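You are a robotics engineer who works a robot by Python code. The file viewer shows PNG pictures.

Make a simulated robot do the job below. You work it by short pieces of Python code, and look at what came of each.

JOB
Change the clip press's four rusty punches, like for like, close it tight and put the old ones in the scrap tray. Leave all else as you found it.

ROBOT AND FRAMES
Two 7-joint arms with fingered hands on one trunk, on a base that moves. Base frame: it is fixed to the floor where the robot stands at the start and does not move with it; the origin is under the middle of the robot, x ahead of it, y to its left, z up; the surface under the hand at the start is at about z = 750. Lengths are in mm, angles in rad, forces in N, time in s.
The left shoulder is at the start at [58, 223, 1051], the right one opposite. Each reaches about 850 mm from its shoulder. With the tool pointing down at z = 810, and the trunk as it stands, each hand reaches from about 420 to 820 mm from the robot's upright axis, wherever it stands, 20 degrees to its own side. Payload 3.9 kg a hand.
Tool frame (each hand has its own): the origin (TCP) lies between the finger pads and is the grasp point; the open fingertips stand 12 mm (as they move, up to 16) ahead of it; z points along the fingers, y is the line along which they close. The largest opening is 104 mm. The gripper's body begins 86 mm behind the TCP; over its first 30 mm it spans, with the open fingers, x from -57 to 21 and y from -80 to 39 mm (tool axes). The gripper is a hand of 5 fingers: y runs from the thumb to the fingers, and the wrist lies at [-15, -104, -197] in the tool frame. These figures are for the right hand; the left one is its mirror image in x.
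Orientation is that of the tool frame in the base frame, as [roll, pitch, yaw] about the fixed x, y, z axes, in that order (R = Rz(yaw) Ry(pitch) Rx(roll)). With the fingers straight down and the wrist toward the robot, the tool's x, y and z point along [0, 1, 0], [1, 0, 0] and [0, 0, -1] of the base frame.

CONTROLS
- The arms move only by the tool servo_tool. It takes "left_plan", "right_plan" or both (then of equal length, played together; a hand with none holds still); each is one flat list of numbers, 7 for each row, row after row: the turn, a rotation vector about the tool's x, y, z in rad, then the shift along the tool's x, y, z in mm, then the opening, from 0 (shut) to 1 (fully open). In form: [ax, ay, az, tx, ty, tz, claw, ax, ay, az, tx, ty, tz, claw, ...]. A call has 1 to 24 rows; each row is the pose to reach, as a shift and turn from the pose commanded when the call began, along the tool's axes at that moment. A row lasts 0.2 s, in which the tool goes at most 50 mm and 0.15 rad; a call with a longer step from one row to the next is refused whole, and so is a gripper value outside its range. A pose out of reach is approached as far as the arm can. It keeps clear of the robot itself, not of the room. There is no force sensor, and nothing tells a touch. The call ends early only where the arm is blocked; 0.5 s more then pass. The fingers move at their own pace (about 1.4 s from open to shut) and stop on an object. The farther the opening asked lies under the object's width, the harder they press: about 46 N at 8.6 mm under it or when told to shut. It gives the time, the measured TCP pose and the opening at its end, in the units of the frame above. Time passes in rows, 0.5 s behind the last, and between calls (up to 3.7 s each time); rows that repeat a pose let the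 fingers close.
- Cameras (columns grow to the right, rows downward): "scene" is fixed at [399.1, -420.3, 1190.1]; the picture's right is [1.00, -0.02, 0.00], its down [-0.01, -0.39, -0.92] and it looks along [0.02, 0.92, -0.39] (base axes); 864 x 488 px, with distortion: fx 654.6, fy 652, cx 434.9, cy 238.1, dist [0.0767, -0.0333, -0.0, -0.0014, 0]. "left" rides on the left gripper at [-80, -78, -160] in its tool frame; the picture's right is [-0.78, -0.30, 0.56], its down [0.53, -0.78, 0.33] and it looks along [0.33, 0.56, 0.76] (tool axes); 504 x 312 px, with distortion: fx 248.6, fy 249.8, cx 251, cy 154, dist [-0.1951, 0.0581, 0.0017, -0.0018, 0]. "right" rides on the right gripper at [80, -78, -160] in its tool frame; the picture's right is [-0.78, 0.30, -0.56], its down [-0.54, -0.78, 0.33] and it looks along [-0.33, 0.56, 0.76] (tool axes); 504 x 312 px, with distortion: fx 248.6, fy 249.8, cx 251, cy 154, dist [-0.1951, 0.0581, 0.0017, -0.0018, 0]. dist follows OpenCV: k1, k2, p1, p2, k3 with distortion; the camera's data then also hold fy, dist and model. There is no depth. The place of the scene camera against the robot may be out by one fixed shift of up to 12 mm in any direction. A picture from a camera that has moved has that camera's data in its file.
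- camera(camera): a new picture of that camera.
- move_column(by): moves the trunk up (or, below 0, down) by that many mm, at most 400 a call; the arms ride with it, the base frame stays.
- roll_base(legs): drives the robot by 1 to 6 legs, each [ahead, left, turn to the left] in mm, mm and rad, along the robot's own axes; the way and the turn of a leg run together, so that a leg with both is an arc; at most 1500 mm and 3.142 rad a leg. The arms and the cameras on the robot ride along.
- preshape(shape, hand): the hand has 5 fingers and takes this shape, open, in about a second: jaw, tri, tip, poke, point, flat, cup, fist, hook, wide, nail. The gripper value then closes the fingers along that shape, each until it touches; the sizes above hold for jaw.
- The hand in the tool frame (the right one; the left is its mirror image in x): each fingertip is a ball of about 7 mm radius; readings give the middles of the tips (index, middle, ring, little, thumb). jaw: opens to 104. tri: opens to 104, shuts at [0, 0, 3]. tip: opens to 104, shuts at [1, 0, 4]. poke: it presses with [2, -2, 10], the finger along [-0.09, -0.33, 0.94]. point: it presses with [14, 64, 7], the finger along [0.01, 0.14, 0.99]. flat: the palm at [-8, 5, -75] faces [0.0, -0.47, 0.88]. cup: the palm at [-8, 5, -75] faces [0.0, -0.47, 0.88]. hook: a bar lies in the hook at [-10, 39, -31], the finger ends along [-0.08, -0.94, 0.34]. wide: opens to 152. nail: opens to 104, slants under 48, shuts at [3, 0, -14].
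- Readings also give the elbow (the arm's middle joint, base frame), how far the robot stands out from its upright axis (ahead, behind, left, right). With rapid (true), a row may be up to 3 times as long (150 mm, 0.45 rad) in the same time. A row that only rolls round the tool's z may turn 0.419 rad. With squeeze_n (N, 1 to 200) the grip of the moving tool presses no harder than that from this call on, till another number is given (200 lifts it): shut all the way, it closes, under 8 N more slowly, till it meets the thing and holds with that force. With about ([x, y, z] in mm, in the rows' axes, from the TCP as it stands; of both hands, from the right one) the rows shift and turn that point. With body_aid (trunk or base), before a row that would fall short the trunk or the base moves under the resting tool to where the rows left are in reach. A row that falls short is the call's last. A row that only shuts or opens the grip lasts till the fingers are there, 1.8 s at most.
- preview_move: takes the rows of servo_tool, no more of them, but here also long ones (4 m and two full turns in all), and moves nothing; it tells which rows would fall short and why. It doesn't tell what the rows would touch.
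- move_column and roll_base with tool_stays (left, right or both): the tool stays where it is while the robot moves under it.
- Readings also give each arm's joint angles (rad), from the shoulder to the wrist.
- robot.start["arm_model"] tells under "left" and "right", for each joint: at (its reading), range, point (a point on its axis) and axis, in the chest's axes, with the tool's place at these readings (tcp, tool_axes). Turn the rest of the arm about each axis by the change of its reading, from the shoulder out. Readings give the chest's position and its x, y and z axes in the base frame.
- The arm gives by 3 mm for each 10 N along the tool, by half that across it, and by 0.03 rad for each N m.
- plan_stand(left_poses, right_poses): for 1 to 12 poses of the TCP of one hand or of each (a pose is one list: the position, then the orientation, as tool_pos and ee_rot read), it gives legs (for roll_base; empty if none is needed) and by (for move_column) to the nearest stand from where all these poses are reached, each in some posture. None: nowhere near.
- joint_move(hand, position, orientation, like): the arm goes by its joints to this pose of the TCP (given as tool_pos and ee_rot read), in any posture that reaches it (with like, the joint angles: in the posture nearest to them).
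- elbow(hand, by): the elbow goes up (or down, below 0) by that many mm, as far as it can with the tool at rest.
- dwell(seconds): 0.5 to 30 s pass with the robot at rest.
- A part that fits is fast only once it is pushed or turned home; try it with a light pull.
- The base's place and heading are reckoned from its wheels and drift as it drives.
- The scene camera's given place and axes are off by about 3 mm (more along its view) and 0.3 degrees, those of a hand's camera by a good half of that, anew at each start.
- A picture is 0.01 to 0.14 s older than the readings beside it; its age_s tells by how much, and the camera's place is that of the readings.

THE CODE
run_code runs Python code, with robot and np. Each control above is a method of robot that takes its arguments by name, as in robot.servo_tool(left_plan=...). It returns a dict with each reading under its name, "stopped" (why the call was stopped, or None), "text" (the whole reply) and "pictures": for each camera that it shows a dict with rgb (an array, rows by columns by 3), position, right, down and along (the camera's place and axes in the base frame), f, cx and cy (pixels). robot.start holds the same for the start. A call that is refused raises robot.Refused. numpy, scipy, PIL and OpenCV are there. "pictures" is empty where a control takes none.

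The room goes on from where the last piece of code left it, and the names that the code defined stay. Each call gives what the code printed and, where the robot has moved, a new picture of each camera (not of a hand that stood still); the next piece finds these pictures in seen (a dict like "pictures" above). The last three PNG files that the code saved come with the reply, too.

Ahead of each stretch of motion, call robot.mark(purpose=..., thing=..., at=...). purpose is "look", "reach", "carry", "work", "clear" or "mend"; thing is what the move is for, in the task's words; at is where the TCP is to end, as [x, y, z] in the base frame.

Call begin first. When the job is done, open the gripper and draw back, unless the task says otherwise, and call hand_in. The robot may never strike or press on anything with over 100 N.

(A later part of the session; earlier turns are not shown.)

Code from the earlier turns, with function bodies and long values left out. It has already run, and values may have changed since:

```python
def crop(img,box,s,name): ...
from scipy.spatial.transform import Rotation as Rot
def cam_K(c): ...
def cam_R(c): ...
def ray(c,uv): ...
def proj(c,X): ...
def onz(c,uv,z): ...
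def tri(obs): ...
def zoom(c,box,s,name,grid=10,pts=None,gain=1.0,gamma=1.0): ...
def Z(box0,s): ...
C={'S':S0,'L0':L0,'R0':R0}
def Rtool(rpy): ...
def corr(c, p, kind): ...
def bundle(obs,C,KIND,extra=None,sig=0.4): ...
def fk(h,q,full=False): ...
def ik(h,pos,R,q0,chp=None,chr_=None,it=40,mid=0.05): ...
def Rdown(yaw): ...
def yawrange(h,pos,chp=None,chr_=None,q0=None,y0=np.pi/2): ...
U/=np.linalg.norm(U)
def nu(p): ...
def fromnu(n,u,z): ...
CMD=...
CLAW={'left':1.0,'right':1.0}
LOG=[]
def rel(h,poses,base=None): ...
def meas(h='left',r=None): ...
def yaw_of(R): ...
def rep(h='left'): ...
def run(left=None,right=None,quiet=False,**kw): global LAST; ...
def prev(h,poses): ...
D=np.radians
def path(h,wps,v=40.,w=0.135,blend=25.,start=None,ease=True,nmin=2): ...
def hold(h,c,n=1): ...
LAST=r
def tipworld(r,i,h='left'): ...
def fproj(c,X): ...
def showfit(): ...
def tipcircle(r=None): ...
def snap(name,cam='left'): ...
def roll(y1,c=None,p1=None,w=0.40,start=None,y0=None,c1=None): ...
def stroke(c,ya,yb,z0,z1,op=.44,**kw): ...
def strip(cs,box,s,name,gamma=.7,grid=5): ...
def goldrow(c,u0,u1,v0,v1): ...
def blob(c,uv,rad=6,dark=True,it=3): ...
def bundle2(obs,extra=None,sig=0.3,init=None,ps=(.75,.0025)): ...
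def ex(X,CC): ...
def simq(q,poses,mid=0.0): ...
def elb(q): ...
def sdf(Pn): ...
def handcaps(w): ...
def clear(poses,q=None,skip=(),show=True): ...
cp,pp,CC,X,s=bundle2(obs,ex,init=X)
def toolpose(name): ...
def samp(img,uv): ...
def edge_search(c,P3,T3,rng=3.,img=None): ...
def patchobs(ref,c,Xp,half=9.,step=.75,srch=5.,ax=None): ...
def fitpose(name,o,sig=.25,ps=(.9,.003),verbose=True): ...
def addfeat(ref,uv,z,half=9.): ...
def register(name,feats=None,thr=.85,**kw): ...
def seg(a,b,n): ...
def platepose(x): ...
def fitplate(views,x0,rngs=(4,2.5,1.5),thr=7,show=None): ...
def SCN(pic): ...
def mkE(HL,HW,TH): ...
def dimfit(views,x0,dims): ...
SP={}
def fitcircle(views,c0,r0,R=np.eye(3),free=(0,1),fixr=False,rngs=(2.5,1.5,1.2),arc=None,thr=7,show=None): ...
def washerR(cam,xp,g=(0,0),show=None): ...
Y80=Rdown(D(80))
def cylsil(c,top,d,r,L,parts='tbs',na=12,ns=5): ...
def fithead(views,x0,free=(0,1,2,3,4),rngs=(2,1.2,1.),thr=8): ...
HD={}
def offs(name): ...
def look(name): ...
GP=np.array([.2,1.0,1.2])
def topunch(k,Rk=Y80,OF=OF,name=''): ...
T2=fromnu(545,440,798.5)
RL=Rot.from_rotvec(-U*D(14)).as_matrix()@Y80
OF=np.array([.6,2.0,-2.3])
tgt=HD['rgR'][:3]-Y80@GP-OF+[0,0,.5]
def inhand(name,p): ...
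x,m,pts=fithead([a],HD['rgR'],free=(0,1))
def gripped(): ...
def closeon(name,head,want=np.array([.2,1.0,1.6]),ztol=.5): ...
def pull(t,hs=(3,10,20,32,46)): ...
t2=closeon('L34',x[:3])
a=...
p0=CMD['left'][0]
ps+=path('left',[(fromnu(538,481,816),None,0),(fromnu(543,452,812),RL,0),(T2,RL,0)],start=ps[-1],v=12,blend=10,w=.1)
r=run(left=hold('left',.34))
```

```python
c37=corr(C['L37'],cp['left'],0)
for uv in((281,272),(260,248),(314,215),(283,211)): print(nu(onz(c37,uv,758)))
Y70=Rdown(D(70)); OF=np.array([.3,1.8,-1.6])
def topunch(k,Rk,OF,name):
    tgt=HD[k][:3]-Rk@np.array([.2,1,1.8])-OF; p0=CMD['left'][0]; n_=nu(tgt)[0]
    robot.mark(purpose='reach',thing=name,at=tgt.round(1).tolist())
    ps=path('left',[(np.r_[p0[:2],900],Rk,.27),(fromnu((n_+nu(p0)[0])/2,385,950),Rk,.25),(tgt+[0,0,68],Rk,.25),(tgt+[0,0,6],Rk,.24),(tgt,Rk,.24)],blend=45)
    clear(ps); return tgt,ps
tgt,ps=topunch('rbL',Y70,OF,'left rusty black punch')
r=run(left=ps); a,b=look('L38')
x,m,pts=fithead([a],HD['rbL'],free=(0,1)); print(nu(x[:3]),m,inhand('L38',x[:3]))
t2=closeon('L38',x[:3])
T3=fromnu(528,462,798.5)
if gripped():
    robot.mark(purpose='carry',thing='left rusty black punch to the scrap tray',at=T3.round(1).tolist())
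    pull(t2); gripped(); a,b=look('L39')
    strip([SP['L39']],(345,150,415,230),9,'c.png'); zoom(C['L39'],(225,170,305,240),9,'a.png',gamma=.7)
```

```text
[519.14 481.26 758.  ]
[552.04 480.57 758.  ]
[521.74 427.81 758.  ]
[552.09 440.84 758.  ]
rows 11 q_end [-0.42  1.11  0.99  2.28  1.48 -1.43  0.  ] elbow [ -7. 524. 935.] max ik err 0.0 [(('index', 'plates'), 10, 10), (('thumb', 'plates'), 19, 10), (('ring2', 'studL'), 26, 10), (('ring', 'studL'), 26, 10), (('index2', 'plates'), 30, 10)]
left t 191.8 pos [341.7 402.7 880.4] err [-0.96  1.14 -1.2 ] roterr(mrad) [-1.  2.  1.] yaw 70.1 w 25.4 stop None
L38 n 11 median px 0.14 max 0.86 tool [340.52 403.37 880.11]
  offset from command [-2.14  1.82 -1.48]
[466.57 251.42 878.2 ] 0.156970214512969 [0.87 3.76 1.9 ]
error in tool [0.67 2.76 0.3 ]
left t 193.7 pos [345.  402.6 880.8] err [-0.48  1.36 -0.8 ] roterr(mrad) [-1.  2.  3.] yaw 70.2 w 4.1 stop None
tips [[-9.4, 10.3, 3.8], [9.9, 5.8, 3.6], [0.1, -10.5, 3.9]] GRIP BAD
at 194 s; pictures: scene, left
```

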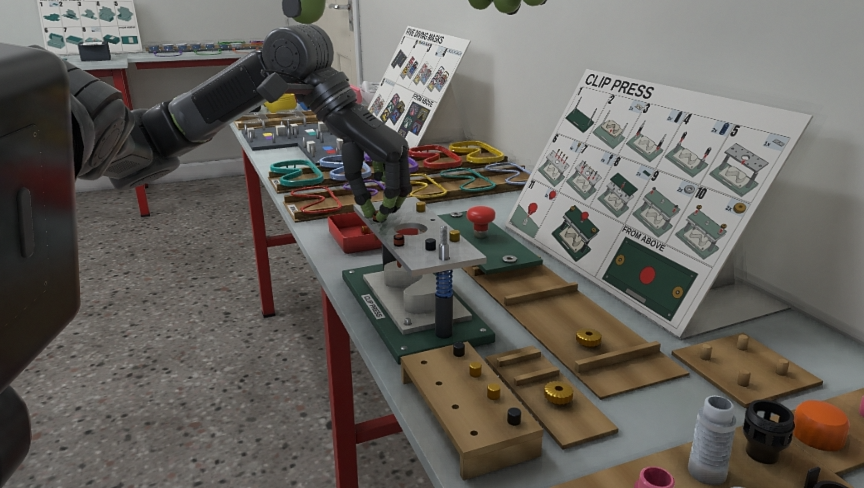

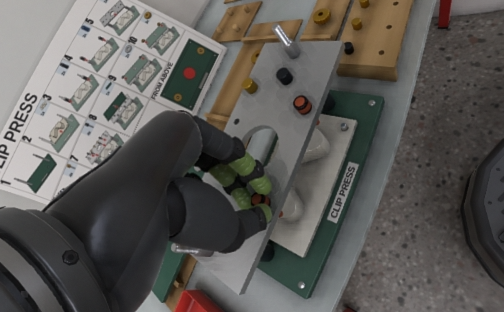

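```python
a,b=look('L39'); print(inhand('L39',x[:3]))
zoom(C['L39'],(225,170,305,240),10,'a.png',gamma=.7,grid=5); zoom(SP['L39'],(350,185,410,235),14,'c.png',gamma=.7,grid=5)
```

```text
L39 n 11 median px 0.17 max 0.63 tool [344.68 404.13 880.81]
  offset from command [-0.8   2.89 -0.79]
[-1.26  0.11  2.61]
at 194 s; pictures: a.png, c.png
```

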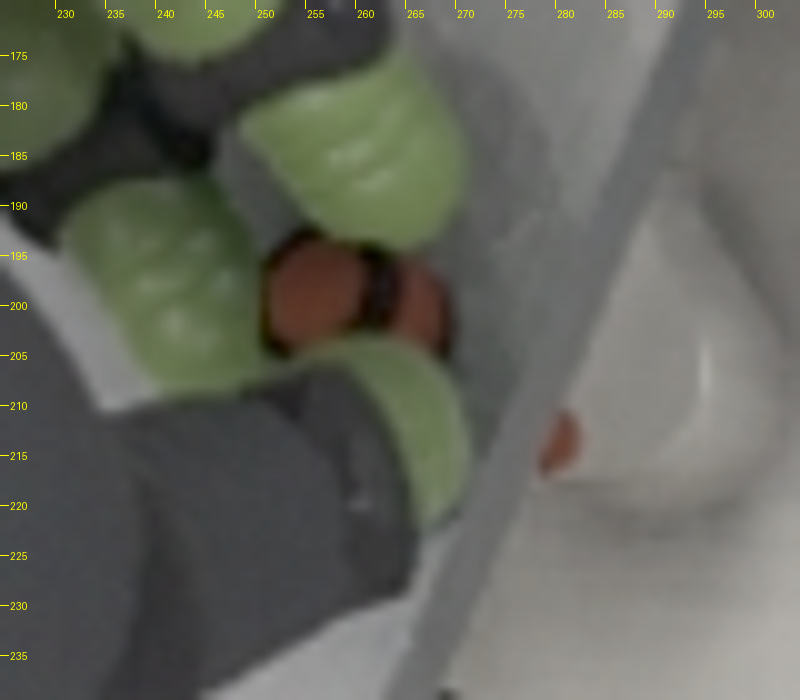

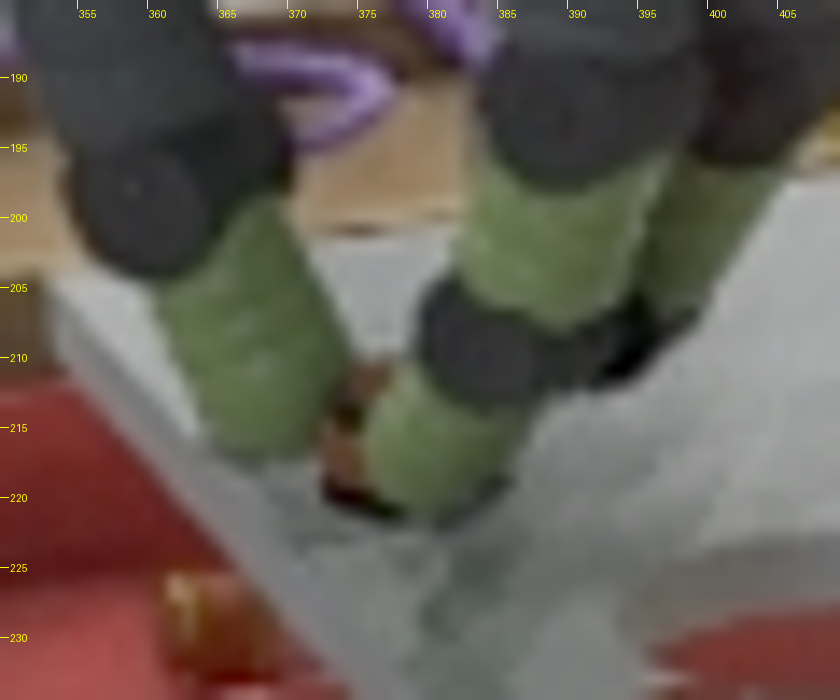

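```python
def held():
    t=np.array(LAST['left_fingertips']); g=t[:2,1].mean()-t[4,1]; print('tips',t[[0,1,4]].tolist(),'gap %.1f'%g); return g>16.5 and g<25
robot.mark(purpose='carry',thing='left rusty black punch to the scrap tray',at=T3.round(1).tolist())
pull(t2); held(); a,b=look('L40')
strip([SP['L40']],(345,150,415,230),9,'c.png'); zoom(C['L40'],(225,170,305,240),9,'a.png',gamma=.7)
```

```text
left t 195.2 pos [346.5 401.  927. ] err [ 1.02 -0.24 -0.6 ] roterr(mrad) [-1.  2.  3.] yaw 70.2 w 4.7 stop None
tips [[-9.4, 10.3, 3.8], [9.9, 5.8, 3.6], [-0.5, -8.7, 2.4]] gap 16.8
L40 n 12 median px 0.19 max 0.62 tool [347.49 401.54 926.35]
  offset from command [ 2.01  0.3  -1.25]
at 195 s; pictures: scene, left, c.png, a.png
```

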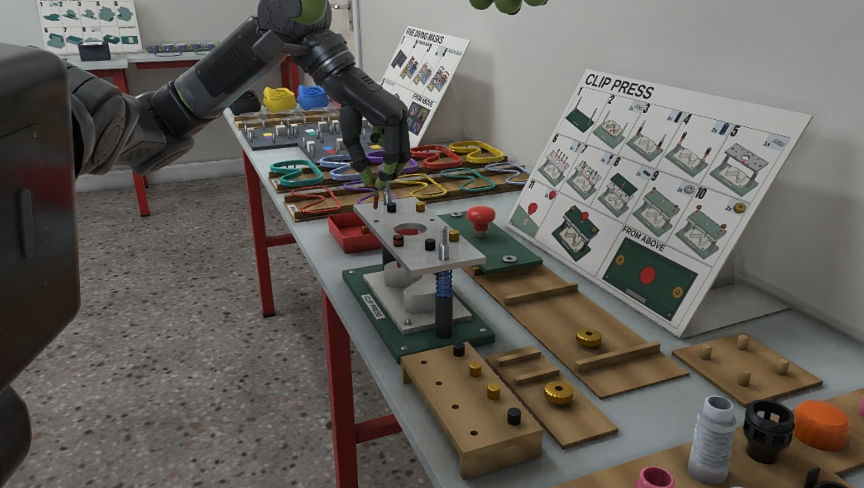

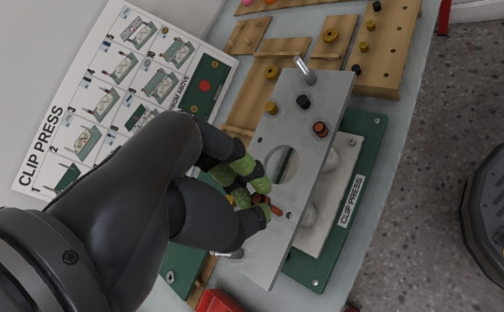

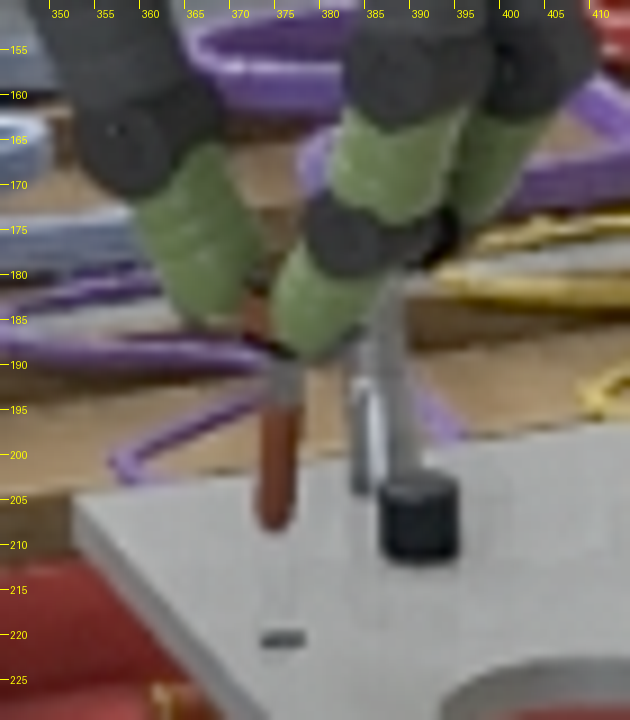

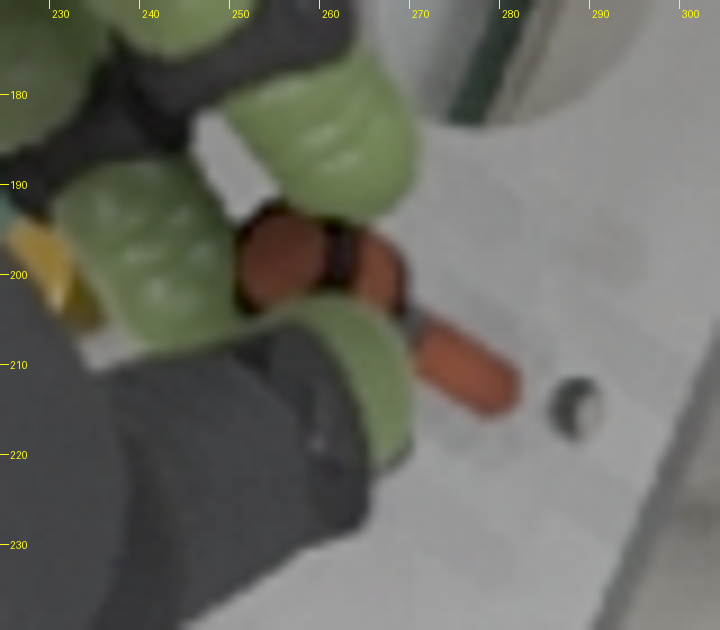

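```python
def totray(T,Rk,name):
    p0=CMD['left'][0]; RLk=Rot.from_rotvec(-U*D(13)).as_matrix()@Rk
    ps=path('left',[(np.r_[p0[:2],950],None,0),(fromnu(nu(p0)[0]+8,385,948),None,0),(T+[0,0,75],RLk,0),(T+[0,0,8],RLk,0),(T,RLk,0)],blend=40)
    clear(ps); run(left=ps); held()
    robot.mark(purpose='clear',thing=name+' in the scrap tray',at=(T+[0,0,60]).round(1).tolist())
    run(left=hold('left',.34))
totray(T3+[0,0,1],Y70,'left rusty black punch'); snap('L41')
OF=np.array([-.8,1.8,-1.4])
tgt,ps=topunch('rbR',Y70,OF,'right rusty black punch')
r=run(left=ps); a,b=look('L42')
x,m,pts=fithead([a],HD['rbR'],free=(0,1)); print(nu(x[:3]),m,inhand('L42',x[:3]))
zoom(C['L41'],(200,100,420,312),3.5,'a.png',gamma=.7,grid=20); zoom(C['L42'],(225,170,305,240),9,'b.png',gamma=.7)
```

```text
rows 11 q_end [-0.28  0.84  1.07  1.64  1.46 -1.41 -0.95] elbow [-23. 478. 859.] max ik err 0.0 [(('thumb', 'tray'), 13, 10), (('index', 'tray'), 14, 10), (('index2', 'tray'), 36, 10), (('mid', 'tray'), 38, 10), (('thumb2', 'tray'), 39, 10)]
left t 197.8 pos [325.8 624.3 799.5] err [0.2  2.84 0.  ] roterr(mrad) [-1. -2. -1.] yaw 70.7 w 4.6 stop None
tips [[-9.4, 10.3, 3.8], [9.1, 5.4, 3.0], [-0.6, -9.7, 3.0]] gap 17.6
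left t 199.5 pos [325.6 623.6 800.9] err [-0.    2.14  1.4 ] roterr(mrad) [-1. -2. -1.] yaw 70.7 w 35.3 stop None
rows 14 q_end [-0.42  1.42  0.78  2.39  1.38 -1.19  0.4 ] elbow [  49.  549. 1012.] max ik err 0.0 [(('index', 'plates'), 9, 13), (('index2', 'studR'), 11, 13), (('index', 'studR'), 12, 13), (('thumb', 'plates'), 19, 13), (('mid', 'studR'), 23, 13)]
left t 202.7 pos [375.9 319.7 883.6] err [0.56 1.16 2.26] roterr(mrad) [-5. -1. -3.] yaw 69.8 w 24.7 stop None
L42 n 12 median px 0.11 max 0.42 tool [375.87 321.21 883.87]
  offset from command [0.52 2.67 2.53]
[465.87 162.25 878.14] 0.09454880821237052 [-1.59  0.6   5.73]
at 203 s; pictures: scene, left, a.png, b.png
```

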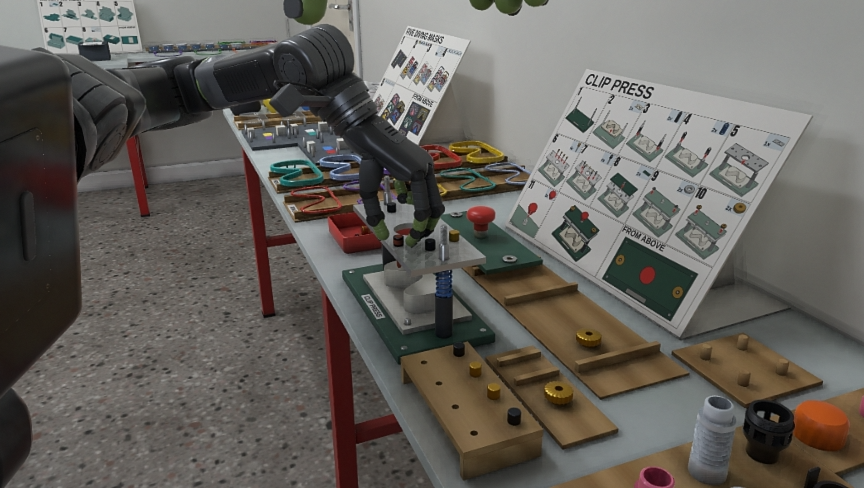

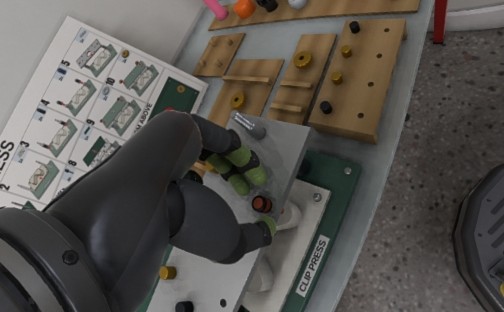

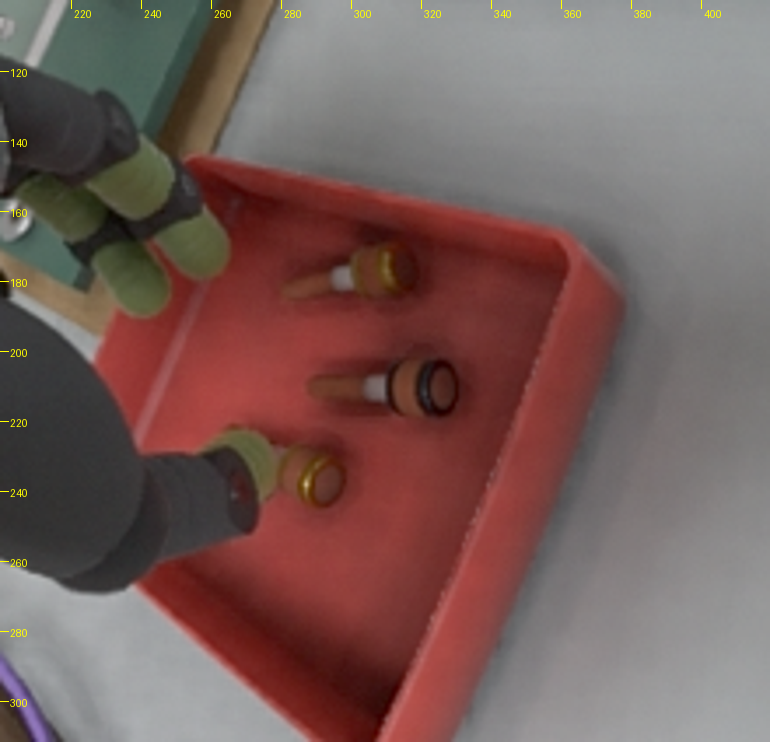

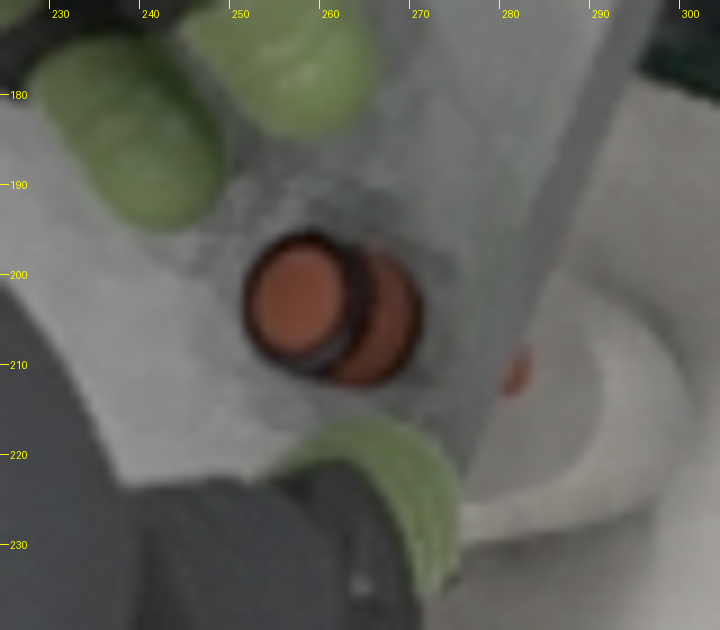

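```python
print(LAST['text'])
zoom(SP['L42'],(370,190,470,265),12,'c.png',gamma=.7,grid=5)
for L in LOG[-16:]:
    print(L['time_s'],np.array(L['left_tool_pos'])-L['cmd']['left'][0],np.array(L['left_joint angles']),L['chest position'],L['chest axes'][2])
```

```text
time_s: 202.7
left_tool_pos: [375.9, 319.7, 883.6]
left_ee_rot: [3.139, 0.004, 1.219]
left_gripper_width: 24.7
left_shape: tri
left_fingertips: [[-8.5, 19.0, 4.0], [9.0, 19.1, 3.6], [24.8, -6.9, -55.2], [35.9, -7.8, -61.4], [0.6, -19.5, 3.6]]
left_joint angles: [-0.449, 1.414, 0.82, 2.389, 1.389, -1.194, 0.389]
left_elbow: [45.1, 550.4, 1011.3]
right_tool_pos: [399.4, -91.0, 1172.7]
right_ee_rot: [-3.14, 0.002, 2.355]
right_gripper_width: 103.7
right_shape: jaw
right_fingertips: [[5.0, 58.8, 3.4], [-11.9, 59.0, 4.6], [-28.0, 59.7, 0.1], [-42.2, 56.6, -19.6], [-0.9, -59.0, 1.6]]
right_joint angles: [2.239, 0.67, -1.084, 1.789, -1.274, 1.644, -2.615]
right_elbow: [290.1, -412.2, 1188.2]
left joints allow a turn about the tool's z of: [3.665, -0.524]
trunk travel left (down, up): [-175.0, 216.0]
robot x, y, heading: [0.8, 1.5, -0.004]
stands out: [480.0, 425.0, 621.0, 488.0]
chest position: [20.5, 1.5, 1055.0]
chest axes: [[0.9856, -0.0002, -0.1693], [0.0, 1.0, -0.001], [0.1693, 0.0009, 0.9856]]
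167.8 [ 1.08  1.71 -1.67] [-0.36  1.52  0.65  2.19  1.33 -1.1   0.47] [18.9, 0.3, 1056.9] [0.1672, 0.001, 0.9859]
169.1 [-0.42  1.41 -1.37] [-0.36  1.52  0.65  2.18  1.33 -1.1   0.46] [19.1, 0.4, 1056.9] [0.1674, 0.0011, 0.9859]
170.9 [-0.42  0.51 -1.27] [-0.27  1.56  0.71  2.16  1.45 -1.21  0.45] [19.0, 0.3, 1056.9] [0.1674, 0.001, 0.9859]
175.7 [-0.7   2.42  0.1 ] [-0.31  0.82  1.02  1.75  1.38 -1.25 -0.71] [18.4, 0.7, 1057.0] [0.1667, 0.0014, 0.986]
177.1 [-0.6   2.02 -1.  ] [-0.31  0.82  1.02  1.75  1.37 -1.25 -0.7 ] [18.5, 1.3, 1057.7] [0.1666, 0.0014, 0.986]
180.1 [ 0.18  2.11 -1.27] [-0.4   1.52  0.7   2.19  1.34 -1.1   0.46] [19.7, 1.9, 1057.3] [0.1671, 0.0011, 0.9859]
181.6 [ 0.83  1.37 -1.07] [-0.41  1.53  0.69  2.18  1.34 -1.1   0.46] [19.5, 1.9, 1057.3] [0.1669, 0.0011, 0.986]
183.1 [0.03 3.17 1.03] [-0.32  1.57  0.76  2.15  1.45 -1.2   0.44] [19.7, 1.8, 1057.3] [0.1671, 0.001, 0.9859]
187.6 [ 0.    2.42 -0.3 ] [-0.35  0.83  1.01  1.74  1.39 -1.22 -0.69] [17.3, 2.1, 1058.4] [0.1653, 0.0014, 0.9862]
189.1 [-0.2   2.22 -0.4 ] [-0.35  0.83  1.01  1.74  1.39 -1.22 -0.69] [17.3, 2.1, 1058.4] [0.1653, 0.0014, 0.9862]
191.8 [-0.96  1.14 -1.2 ] [-0.42  1.1   0.99  2.28  1.48 -1.43  0.  ] [17.8, 1.7, 1057.9] [0.1662, 0.001, 0.9861]
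193.7 [-0.48  1.36 -0.8 ] [-0.41  1.11  0.98  2.27  1.48 -1.43  0.  ] [17.4, 2.1, 1057.9] [0.1659, 0.0014, 0.9861]
195.2 [ 1.02 -0.24 -0.6 ] [-0.35  1.2   1.05  2.25  1.58 -1.51  0.06] [18.4, 1.2, 1056.9] [0.1663, 0.0011, 0.9861]
197.8 [0.2  2.84 0.  ] [-0.29  0.84  1.08  1.64  1.48 -1.41 -0.95] [18.7, 1.9, 1055.6] [0.168, 0.0015, 0.9858]
199.5 [-0.    2.14  1.4 ] [-0.29  0.84  1.08  1.64  1.48 -1.41 -0.95] [18.7, 1.9, 1055.6] [0.168, 0.0015, 0.9858]
202.7 [0.56 1.16 2.26] [-0.45  1.41  0.82  2.39  1.39 -1.19  0.39] [20.5, 1.5, 1055.0] [0.1693, 0.0009, 0.9856]
at 203 s; pictures: c.png
```

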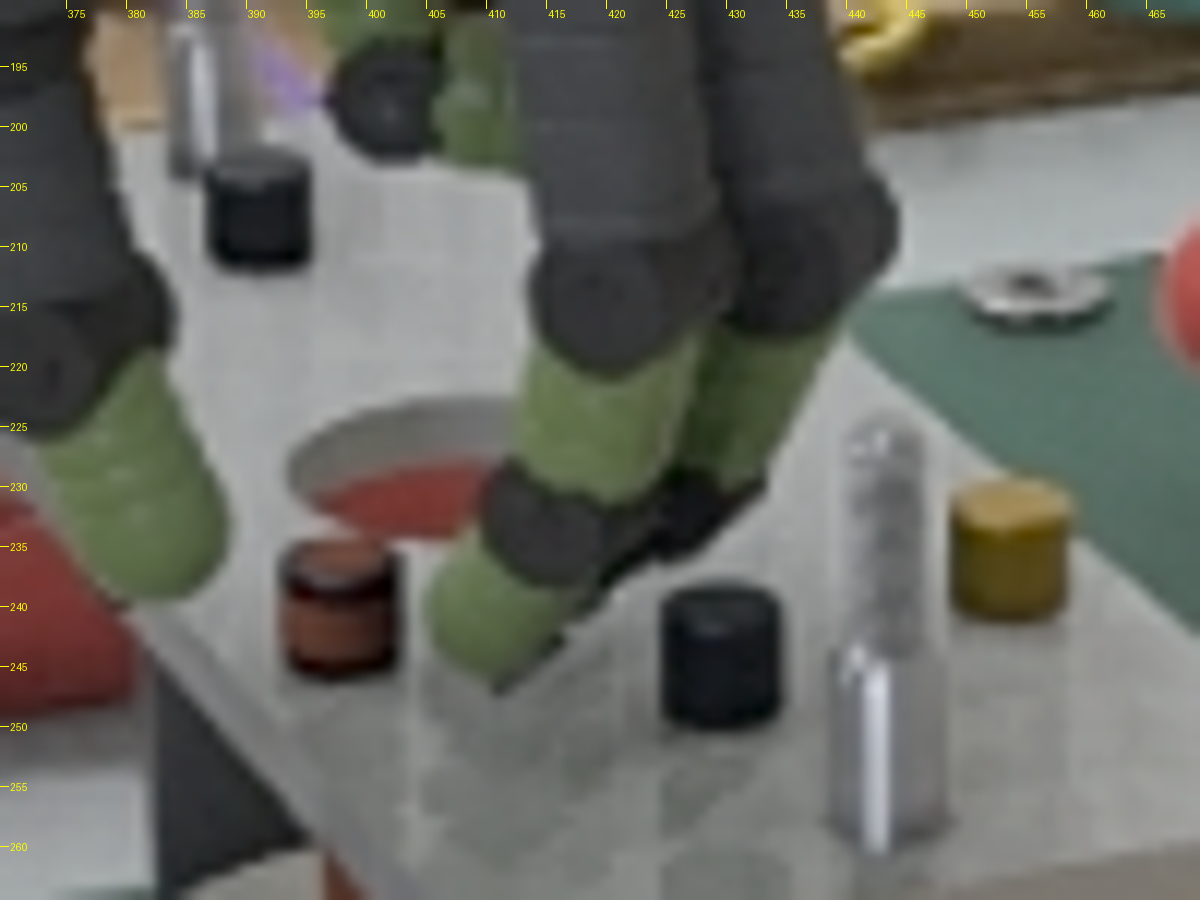

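```python
def settle(name,head,want=np.array([.2,1.0,1.5])):
    e=inhand(name,head)-want; t=CMD['left'][0]+CMD['left'][1]@e; R=CMD['left'][1]; p0=CMD['left'][0]
    run(left=[(p0+(t-p0)*.7,R,CLAW['left']),(t,R,CLAW['left'])])
settle('L42',x[:3]); a,b=look('L43'); x,m,pts=fithead([a],HD['rbR'],free=(0,1)); print(inhand('L43',x[:3]))
t2=closeon('L43',x[:3],ztol=.7)
T4=fromnu(512,496,799.5)
if gripped():
    robot.mark(purpose='carry',thing='right rusty black punch to the scrap tray',at=T4.round(1).tolist())
    pull(t2); held(); a,b=look('L44')
    strip([SP['L44']],(365,175,435,255),9,'c.png'); zoom(C['L44'],(225,170,305,240),9,'a.png',gamma=.7)
c41=corr(C['L41'],cp['left'],0); z41=Z((200,100),3.5)
for uv in((385,268),(283,290),(422,388),(308,386),(312,478)): print(nu(onz(c41,z41(*uv),758)))
```

```text
left t 203.6 pos [373.9 318.2 878.6] err [-0.46  1.21  1.49] roterr(mrad) [-3. -3. -3.] yaw 69.8 w 24.5 stop None
L43 n 12 median px 0.10 max 0.63 tool [374.22 317.93 879.13]
  offset from command [-0.14  0.94  2.01]
[1.73 0.33 0.98]
error in tool [ 1.53 -0.67 -0.62]
left t 206.3 pos [374.6 320.1 877.2] err [0.35 1.44 0.09] roterr(mrad) [-3. -3. -3.] yaw 69.8 w 8.0 stop None
tips [[-8.2, 9.6, 3.4], [9.0, 5.7, 2.1], [-0.5, -4.2, 1.1]] GRIP BAD
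[522.51 425.62 758.  ]
[552.89 439.33 758.  ]
[499.35 450.14 758.  ]
[531.56 460.45 758.  ]
[519.08 480.51 758.  ]
at 206 s; pictures: scene, left
```

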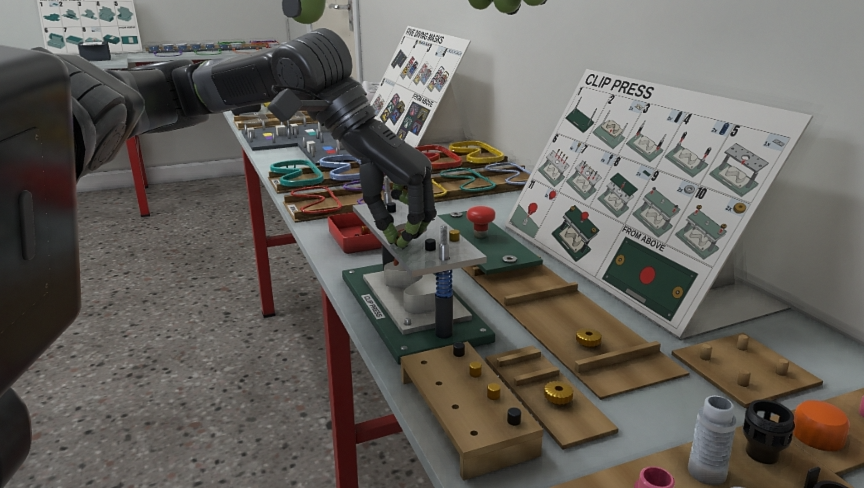

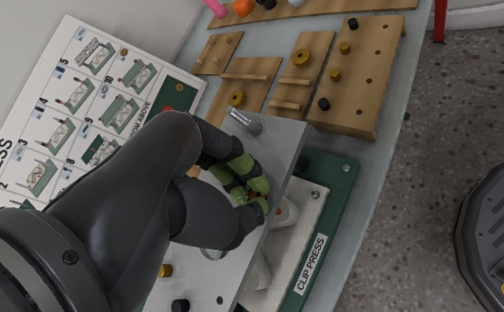

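```python
a,b=look('L44'); print(inhand('L44',x[:3]))
strip([C['L43'],C['L44']],(225,170,305,240),9,'a.png',gamma=.7); strip([SP['L43'],SP['L44']],(370,205,435,275),11,'c.png')
```

```text
L44 n 12 median px 0.14 max 1.20 tool [374.03 320.57 876.39]
  offset from command [-0.22  1.92 -0.73]
[-0.69  1.42 -1.76]
at 206 s; pictures: a.png, c.png
```

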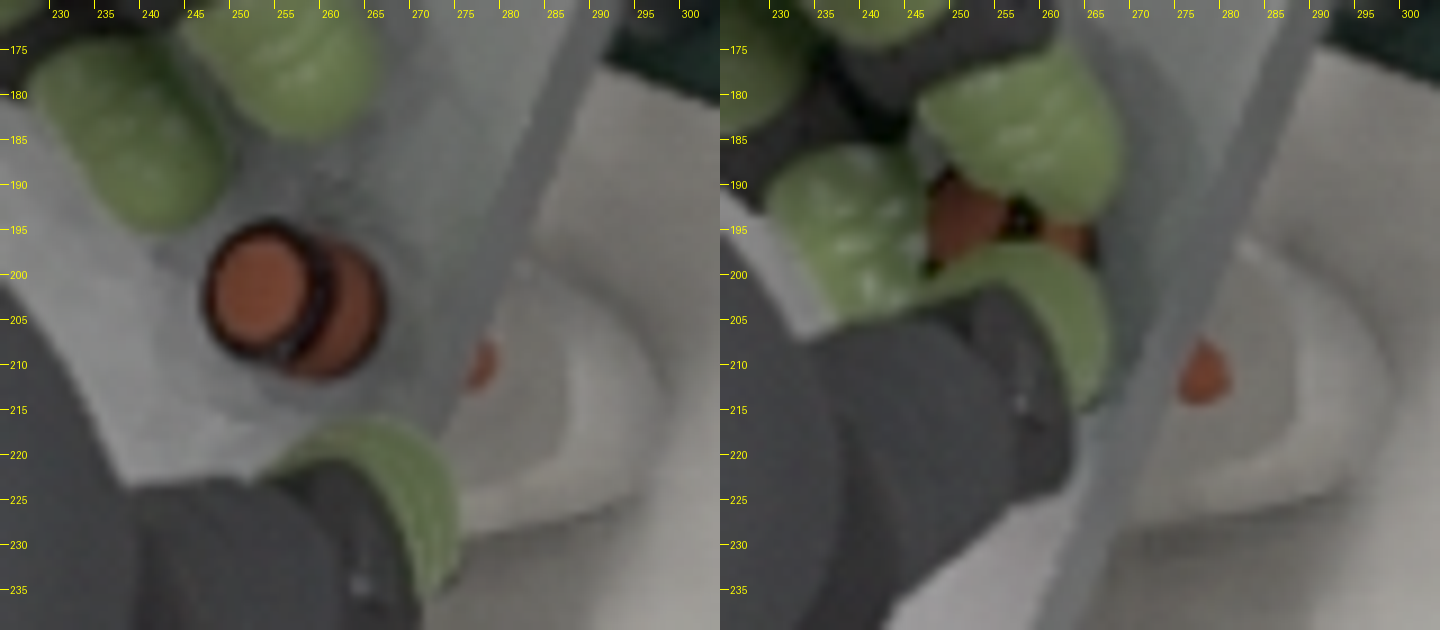

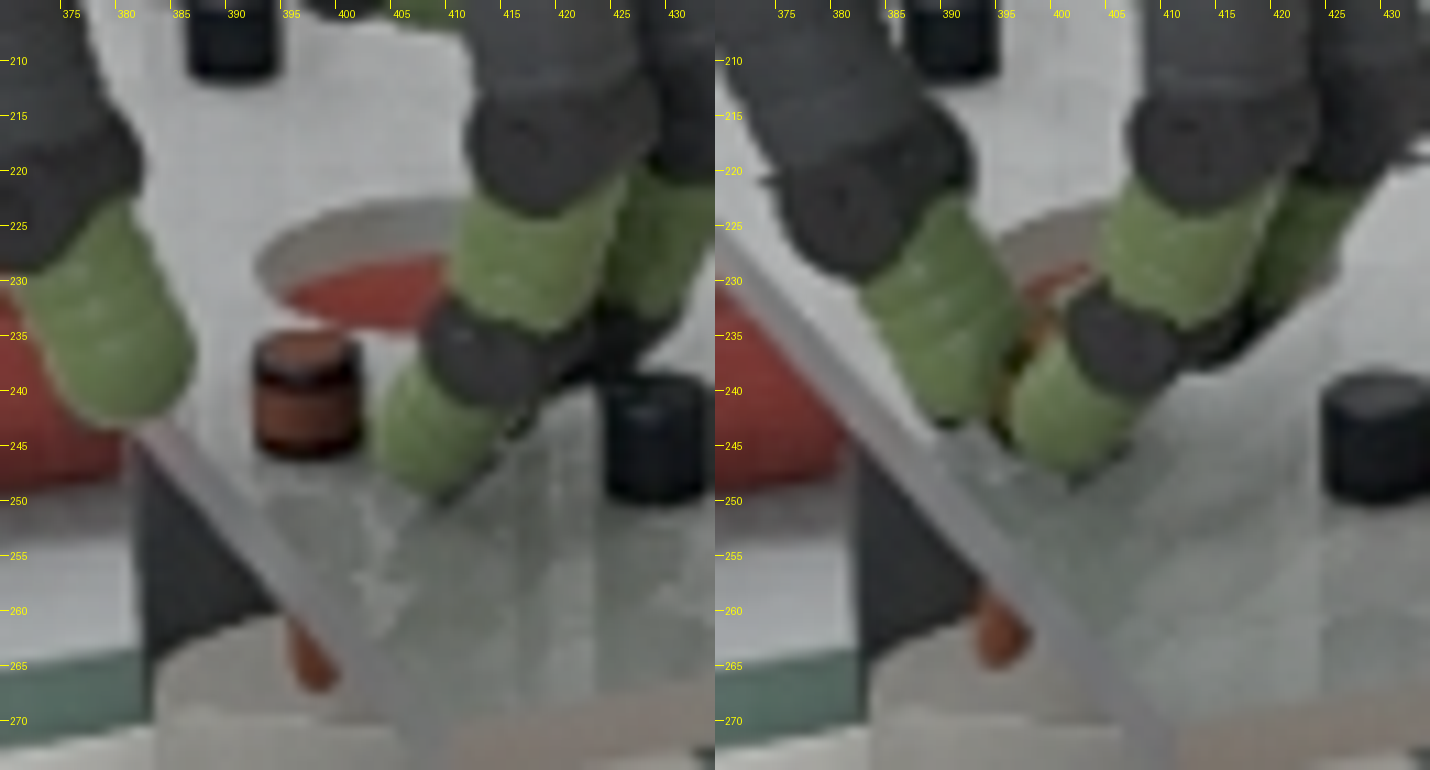

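```python
robot.mark(purpose='mend',thing='right rusty black punch, grip anew',at=(CMD['left'][0]+[0,0,3.2]).round(1).tolist())
t=CMD['left'][0]+Y70@np.array([-.7,.4,0])+[0,0,3.2]
run(left=[(CMD['left'][0]+[0,0,.8],Y70,.2),(t,Y70,.2),(t,Y70,.2)])
a,b=look('L45'); x,m,pts=fithead([a],HD['rbR'],free=(0,1)); print(nu(x[:3]),m,inhand('L45',x[:3]),LAST['chest position'],LAST['chest axes'][2])
zoom(C['L45'],(225,170,305,240),9,'a.png',gamma=.7); strip([SP['L45']],(370,205,435,275),11,'c.png')
for L in LOG[-4:]:
    print(L['time_s'],np.array(L['left_tool_pos'])-L['cmd']['left'][0],np.array(L['left_joint angles']),L['chest position'],L['chest axes'][2],L['right_tool_pos'])
```

```text
left t 208.3 pos [375.7 319.5 879.9] err [ 1.31  1.64 -0.41] roterr(mrad) [-5. -1. -3.] yaw 69.8 w 20.6 stop None
L45 n 12 median px 0.13 max 1.04 tool [376.07 319.39 879.99]
  offset from command [ 1.69  1.52 -0.33]
[466.7  161.46 878.14] 0.08177047763001295 [-0.    0.91  1.84] [20.0, 1.1, 1055.6] [0.1691, 0.001, 0.9856]
202.7 [0.56 1.16 2.26] [-0.45  1.41  0.82  2.39  1.39 -1.19  0.39] [20.5, 1.5, 1055.0] [0.1693, 0.0009, 0.9856] [399.4, -91.0, 1172.7]
203.6 [-0.46  1.21  1.49] [-0.45  1.4   0.81  2.4   1.38 -1.19  0.39] [20.3, 1.4, 1055.1] [0.1689, 0.0008, 0.9856] [399.3, -91.0, 1172.3]
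206.3 [0.35 1.44 0.09] [-0.45  1.4   0.81  2.4   1.38 -1.19  0.39] [19.5, 1.4, 1055.7] [0.1686, 0.0013, 0.9857] [398.9, -90.6, 1172.0]
208.3 [ 1.31  1.64 -0.41] [-0.45  1.41  0.81  2.4   1.38 -1.19  0.39] [20.0, 1.1, 1055.6] [0.1691, 0.001, 0.9856] [399.4, -91.0, 1171.8]
at 208 s; pictures: scene, left, a.png, c.png
```

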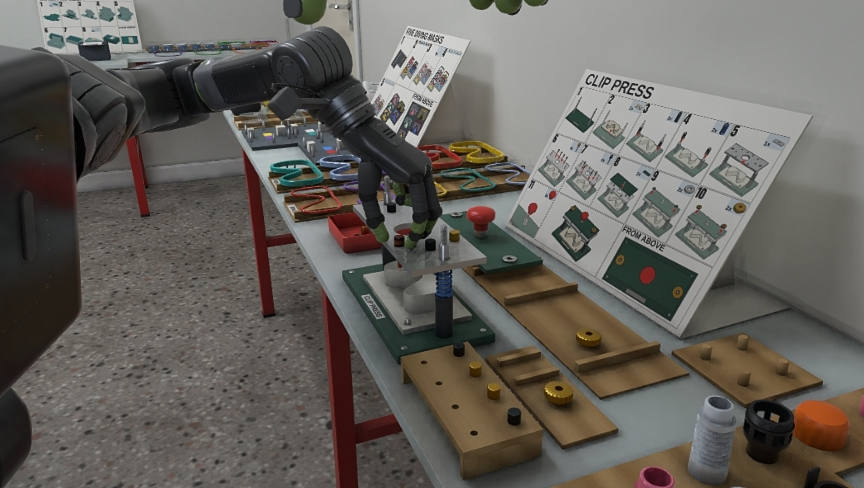

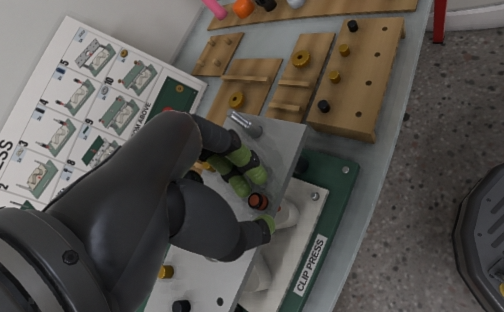

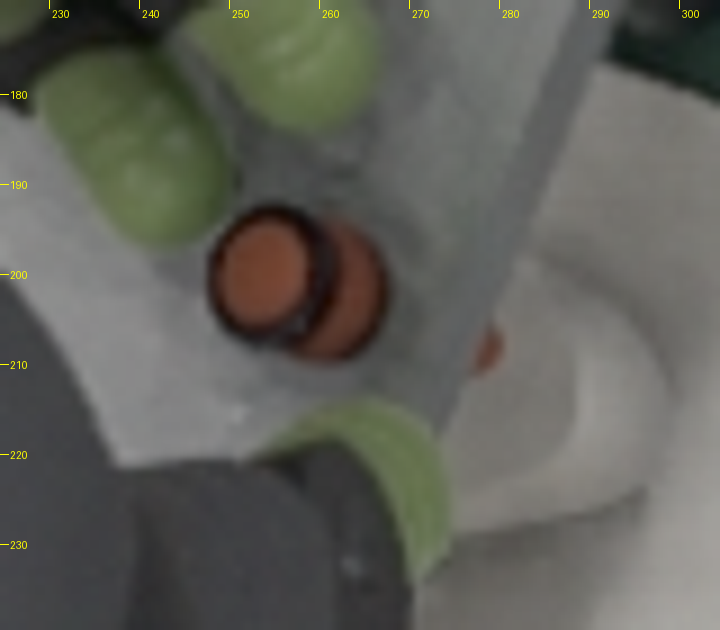

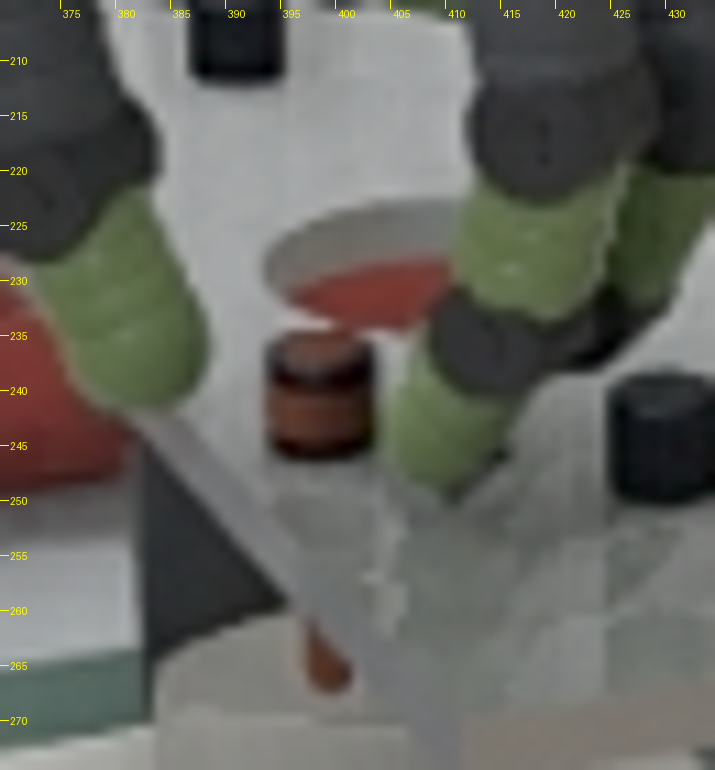

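```python
t2=closeon('L45',x[:3],ztol=.7)
if gripped():
    robot.mark(purpose='carry',thing='right rusty black punch to the scrap tray',at=T4.round(1).tolist())
    pull(t2); held(); a,b=look('L46')
    strip([SP['L46']],(365,175,435,255),9,'c.png'); zoom(C['L46'],(225,170,305,240),9,'a.png',gamma=.7)
    print(LAST['chest position'],LAST['chest axes'][2])
    for k in('bR','gR','bL'):
        x_,m,pts=fithead([a,b],HD[k]); print(k,nu(x_[:3])-nu(HD[k][:3]),m)
```

```text
error in tool [-0.2  -0.09  0.24]
left t 209.4 pos [375.8 319.5 879.8] err [ 1.41  1.64 -0.51] roterr(mrad) [-4.  1. -3.] yaw 69.8 w 5.4 stop None
tips [[-9.1, 7.6, 4.2], [8.8, 10.4, 3.5], [-0.4, -10.0, 1.7]] grip ok
left t 211.1 pos [373.8 320.3 925.6] err [-0.59  2.44 -0.71] roterr(mrad) [-4.  1. -3.] yaw 69.8 w 6.1 stop None
tips [[-7.6, 6.6, 4.8], [9.3, 10.6, 4.6], [-0.4, -10.0, 1.7]] gap 18.6
L46 n 12 median px 0.11 max 0.51 tool [373.44 319.68 924.05]
  offset from command [-0.95  1.81 -2.26]
[20.0, 1.1, 1055.6] [0.1691, 0.001, 0.9856]
bR [ 0.35 -0.71 -0.25] 0.10801149910614324
gR [ 0.5  -0.26 -0.1 ] 0.12995155306900258
bL [ 0.04 -0.64  0.05] 0.1042436024260734
at 211 s; pictures: scene, left, c.png, a.png
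```

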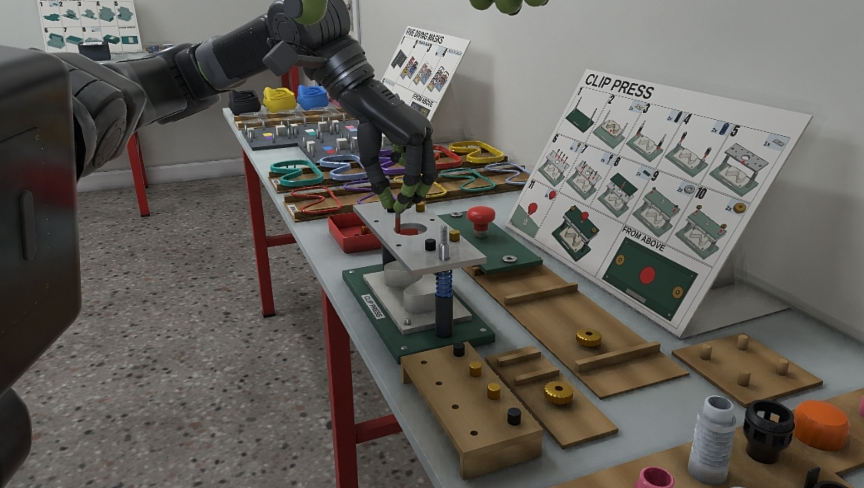

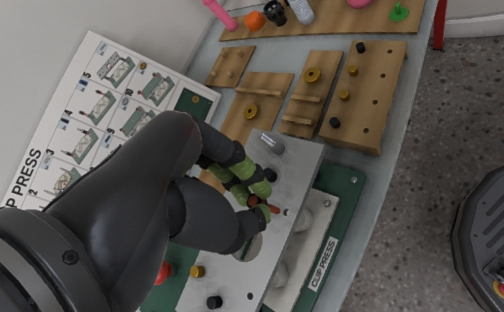

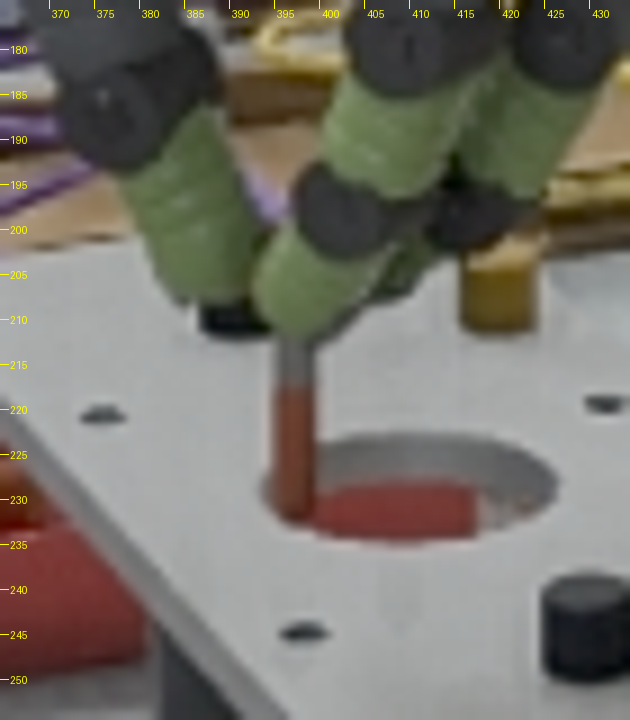

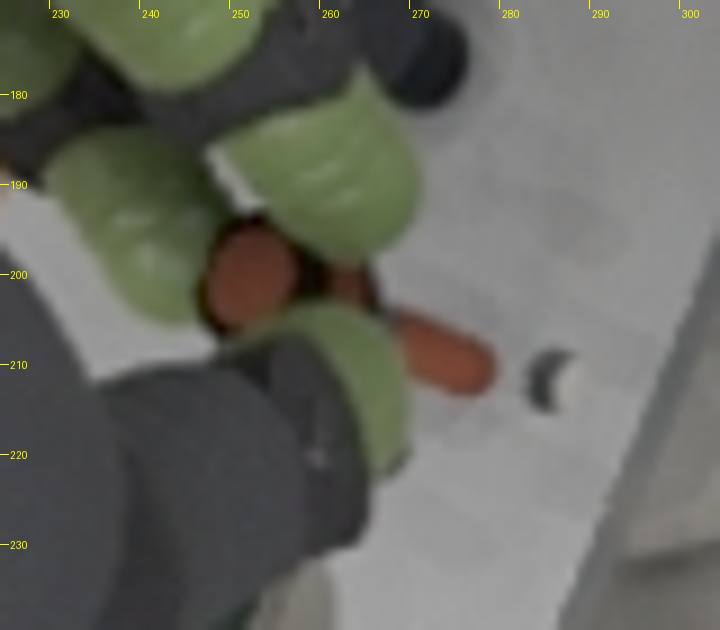

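```python
T4=fromnu(512,495,800)
totray(T4,Y70,'right rusty black punch'); snap('L47')
zoom(C['L47'],(200,100,420,312),3.5,'a.png',gamma=.7,grid=20)
NEW={}
for i in range(4):
    views=[CC['L25'],SCN(SP['L46']),CC['L46']]
    x_,m,pts=fithead(views,np.r_[X['new%d'%i],6.25,10.9],free=(0,1,2)); NEW[i]=x_; print(i,nu(x_[:3]),m)
for i,yw in((1,70),(2,60),(3,50),(3,40),(0,80)):
    Rk=Rdown(D(yw)); t=NEW[i][:3]+[0,0,4]; p0=CMD['left'][0]
    ps=path('left',[(np.r_[p0[:2],900],None,.27),(fromnu(490,385,955),Y70,.25),(fromnu(487,60,955),Rk,.25),(t+[0,0,130],Rk,.25),(t+[0,0,6],Rk,.22),(t,Rk,.22)],blend=45)
    print(i,yw,end=' '); clear(ps,skip=('rack',)); print('   ',prev('left',ps[:24])[:170])
```

```text
rows 13 q_end [-0.24  0.82  1.16  1.56  1.45 -1.51 -1.05] elbow [-19. 475. 853.] max ik err 0.0 [(('thumb', 'tray'), 14, 12), (('index', 'tray'), 15, 12), (('index2', 'tray'), 36, 12), (('mid', 'tray'), 39, 12), (('thumb2', 'tray'), 39, 12)]
left t 214.9 pos [298.  647.7 797.5] err [-0.77  1.24 -2.5 ] roterr(mrad) [-1.  1. -0.] yaw 70.7 w 3.9 stop None
tips [[-9.3, 6.1, 4.5], [9.3, 10.6, 4.6], [0.8, -10.1, 1.3]] gap 18.4
left t 216.5 pos [298.1 648.1 797.8] err [-0.67  1.64 -2.2 ] roterr(mrad) [-1.  1. -0.] yaw 70.7 w 35.3 stop None
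0 [487.76  31.82 793.53] 0.13090898732689366
1 [487.62 -10.13 793.55] 0.19853291550815308
2 [487.42 -52.16 793.74] 0.15393877724857657
3 [487.12 -94.3  793.75] 0.09342877729211292
1 70 rows 21 q_end [-0.91  2.29  0.77  2.23  0.83 -0.77  1.38] elbow [ 264.  460. 1144.] max ik err 0.0 [(('thumb', 'tray'), 31, 0), (('index', 'tray'), 35, 0), (('adapt', 'studR'), 42, 20), (('index', 'studR'), 42, 12), (('index', 'studL'), 44, 7)]
    every row is in reach
left fingertips at the last pose, as now bent (base frame): [[478.0, 151.0, 793.0], [485.0, 168.0, 793.0], [461.0, 194.0, 853.0], [465.0, 205.0, 860
2 60 rows 21 q_end [-0.93  2.42  0.79  2.14  0.91 -0.63  1.25] elbow [ 290.  430. 1154.] max ik err 0.0 [(('thumb', 'tray'), 32, 0), (('index', 'tray'), 36, 0), (('index', 'studL'), 43, 6), (('index', 'studR'), 43, 11), (('thumb', 'studR'), 54, 13)]
    every row is in reach
left fingertips at the last pose, as now bent (base frame): [[490.0, 109.0, 793.0], [500.0, 124.0, 793.0], [480.0, 154.0, 853.0], [486.0, 164.0, 860
3 50 rows 22 q_end [-0.95  2.54  0.81  2.02  1.06 -0.5   1.04] elbow [ 312.  398. 1160.] max ik err 2.8 [(('thumb', 'tray'), 32, 0), (('index', 'tray'), 36, 0), (('index', 'studL'), 43, 6), (('index', 'studR'), 43, 11), (('thumb', 'studR'), 52, 13)]
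    every row is in reach
left fingertips at the last pose, as now bent (base frame): [[501.0, 67.0, 794.0], [514.0, 80.0, 794.0], [499.0, 113.0, 853.0], [507.0, 122.0, 860.0
3 40 rows 22 q_end [-0.93  2.54  0.77  1.97  1.32 -0.37  0.65] elbow [ 310.  398. 1163.] max ik err 6.0 [(('thumb', 'tray'), 32, 0), (('index', 'tray'), 36, 0), (('index', 'studL'), 43, 6), (('index', 'studR'), 43, 11), (('thumb', 'studR'), 50, 13)]
    every row is in reach
left fingertips at the last pose, as now bent (base frame): [[497.0, 65.0, 794.0], [512.0, 76.0, 794.0], [503.0, 111.0, 854.0], [513.0, 119.0, 861.0
0 80 rows 20 q_end [-0.88  2.18  0.73  2.31  0.78 -0.89  1.49] elbow [ 236.  484. 1136.] max ik err 0.0 [(('ring2', 'plates'), 8, 18), (('palm2', 'studR'), 9, 19), (('ring2', 'pillR'), 15, 19), (('ring', 'plates'), 16, 18), (('palm2', 'plates'), 17, 19)]
    every row is in reach
left fingertips at the last pose, as now bent (base frame): [[466.0, 194.0, 793.0], [470.0, 212.0, 793.0], [441.0, 233.0, 853.0], [443.0, 245.0, 860
at 217 s; pictures: scene, left, a.png
```

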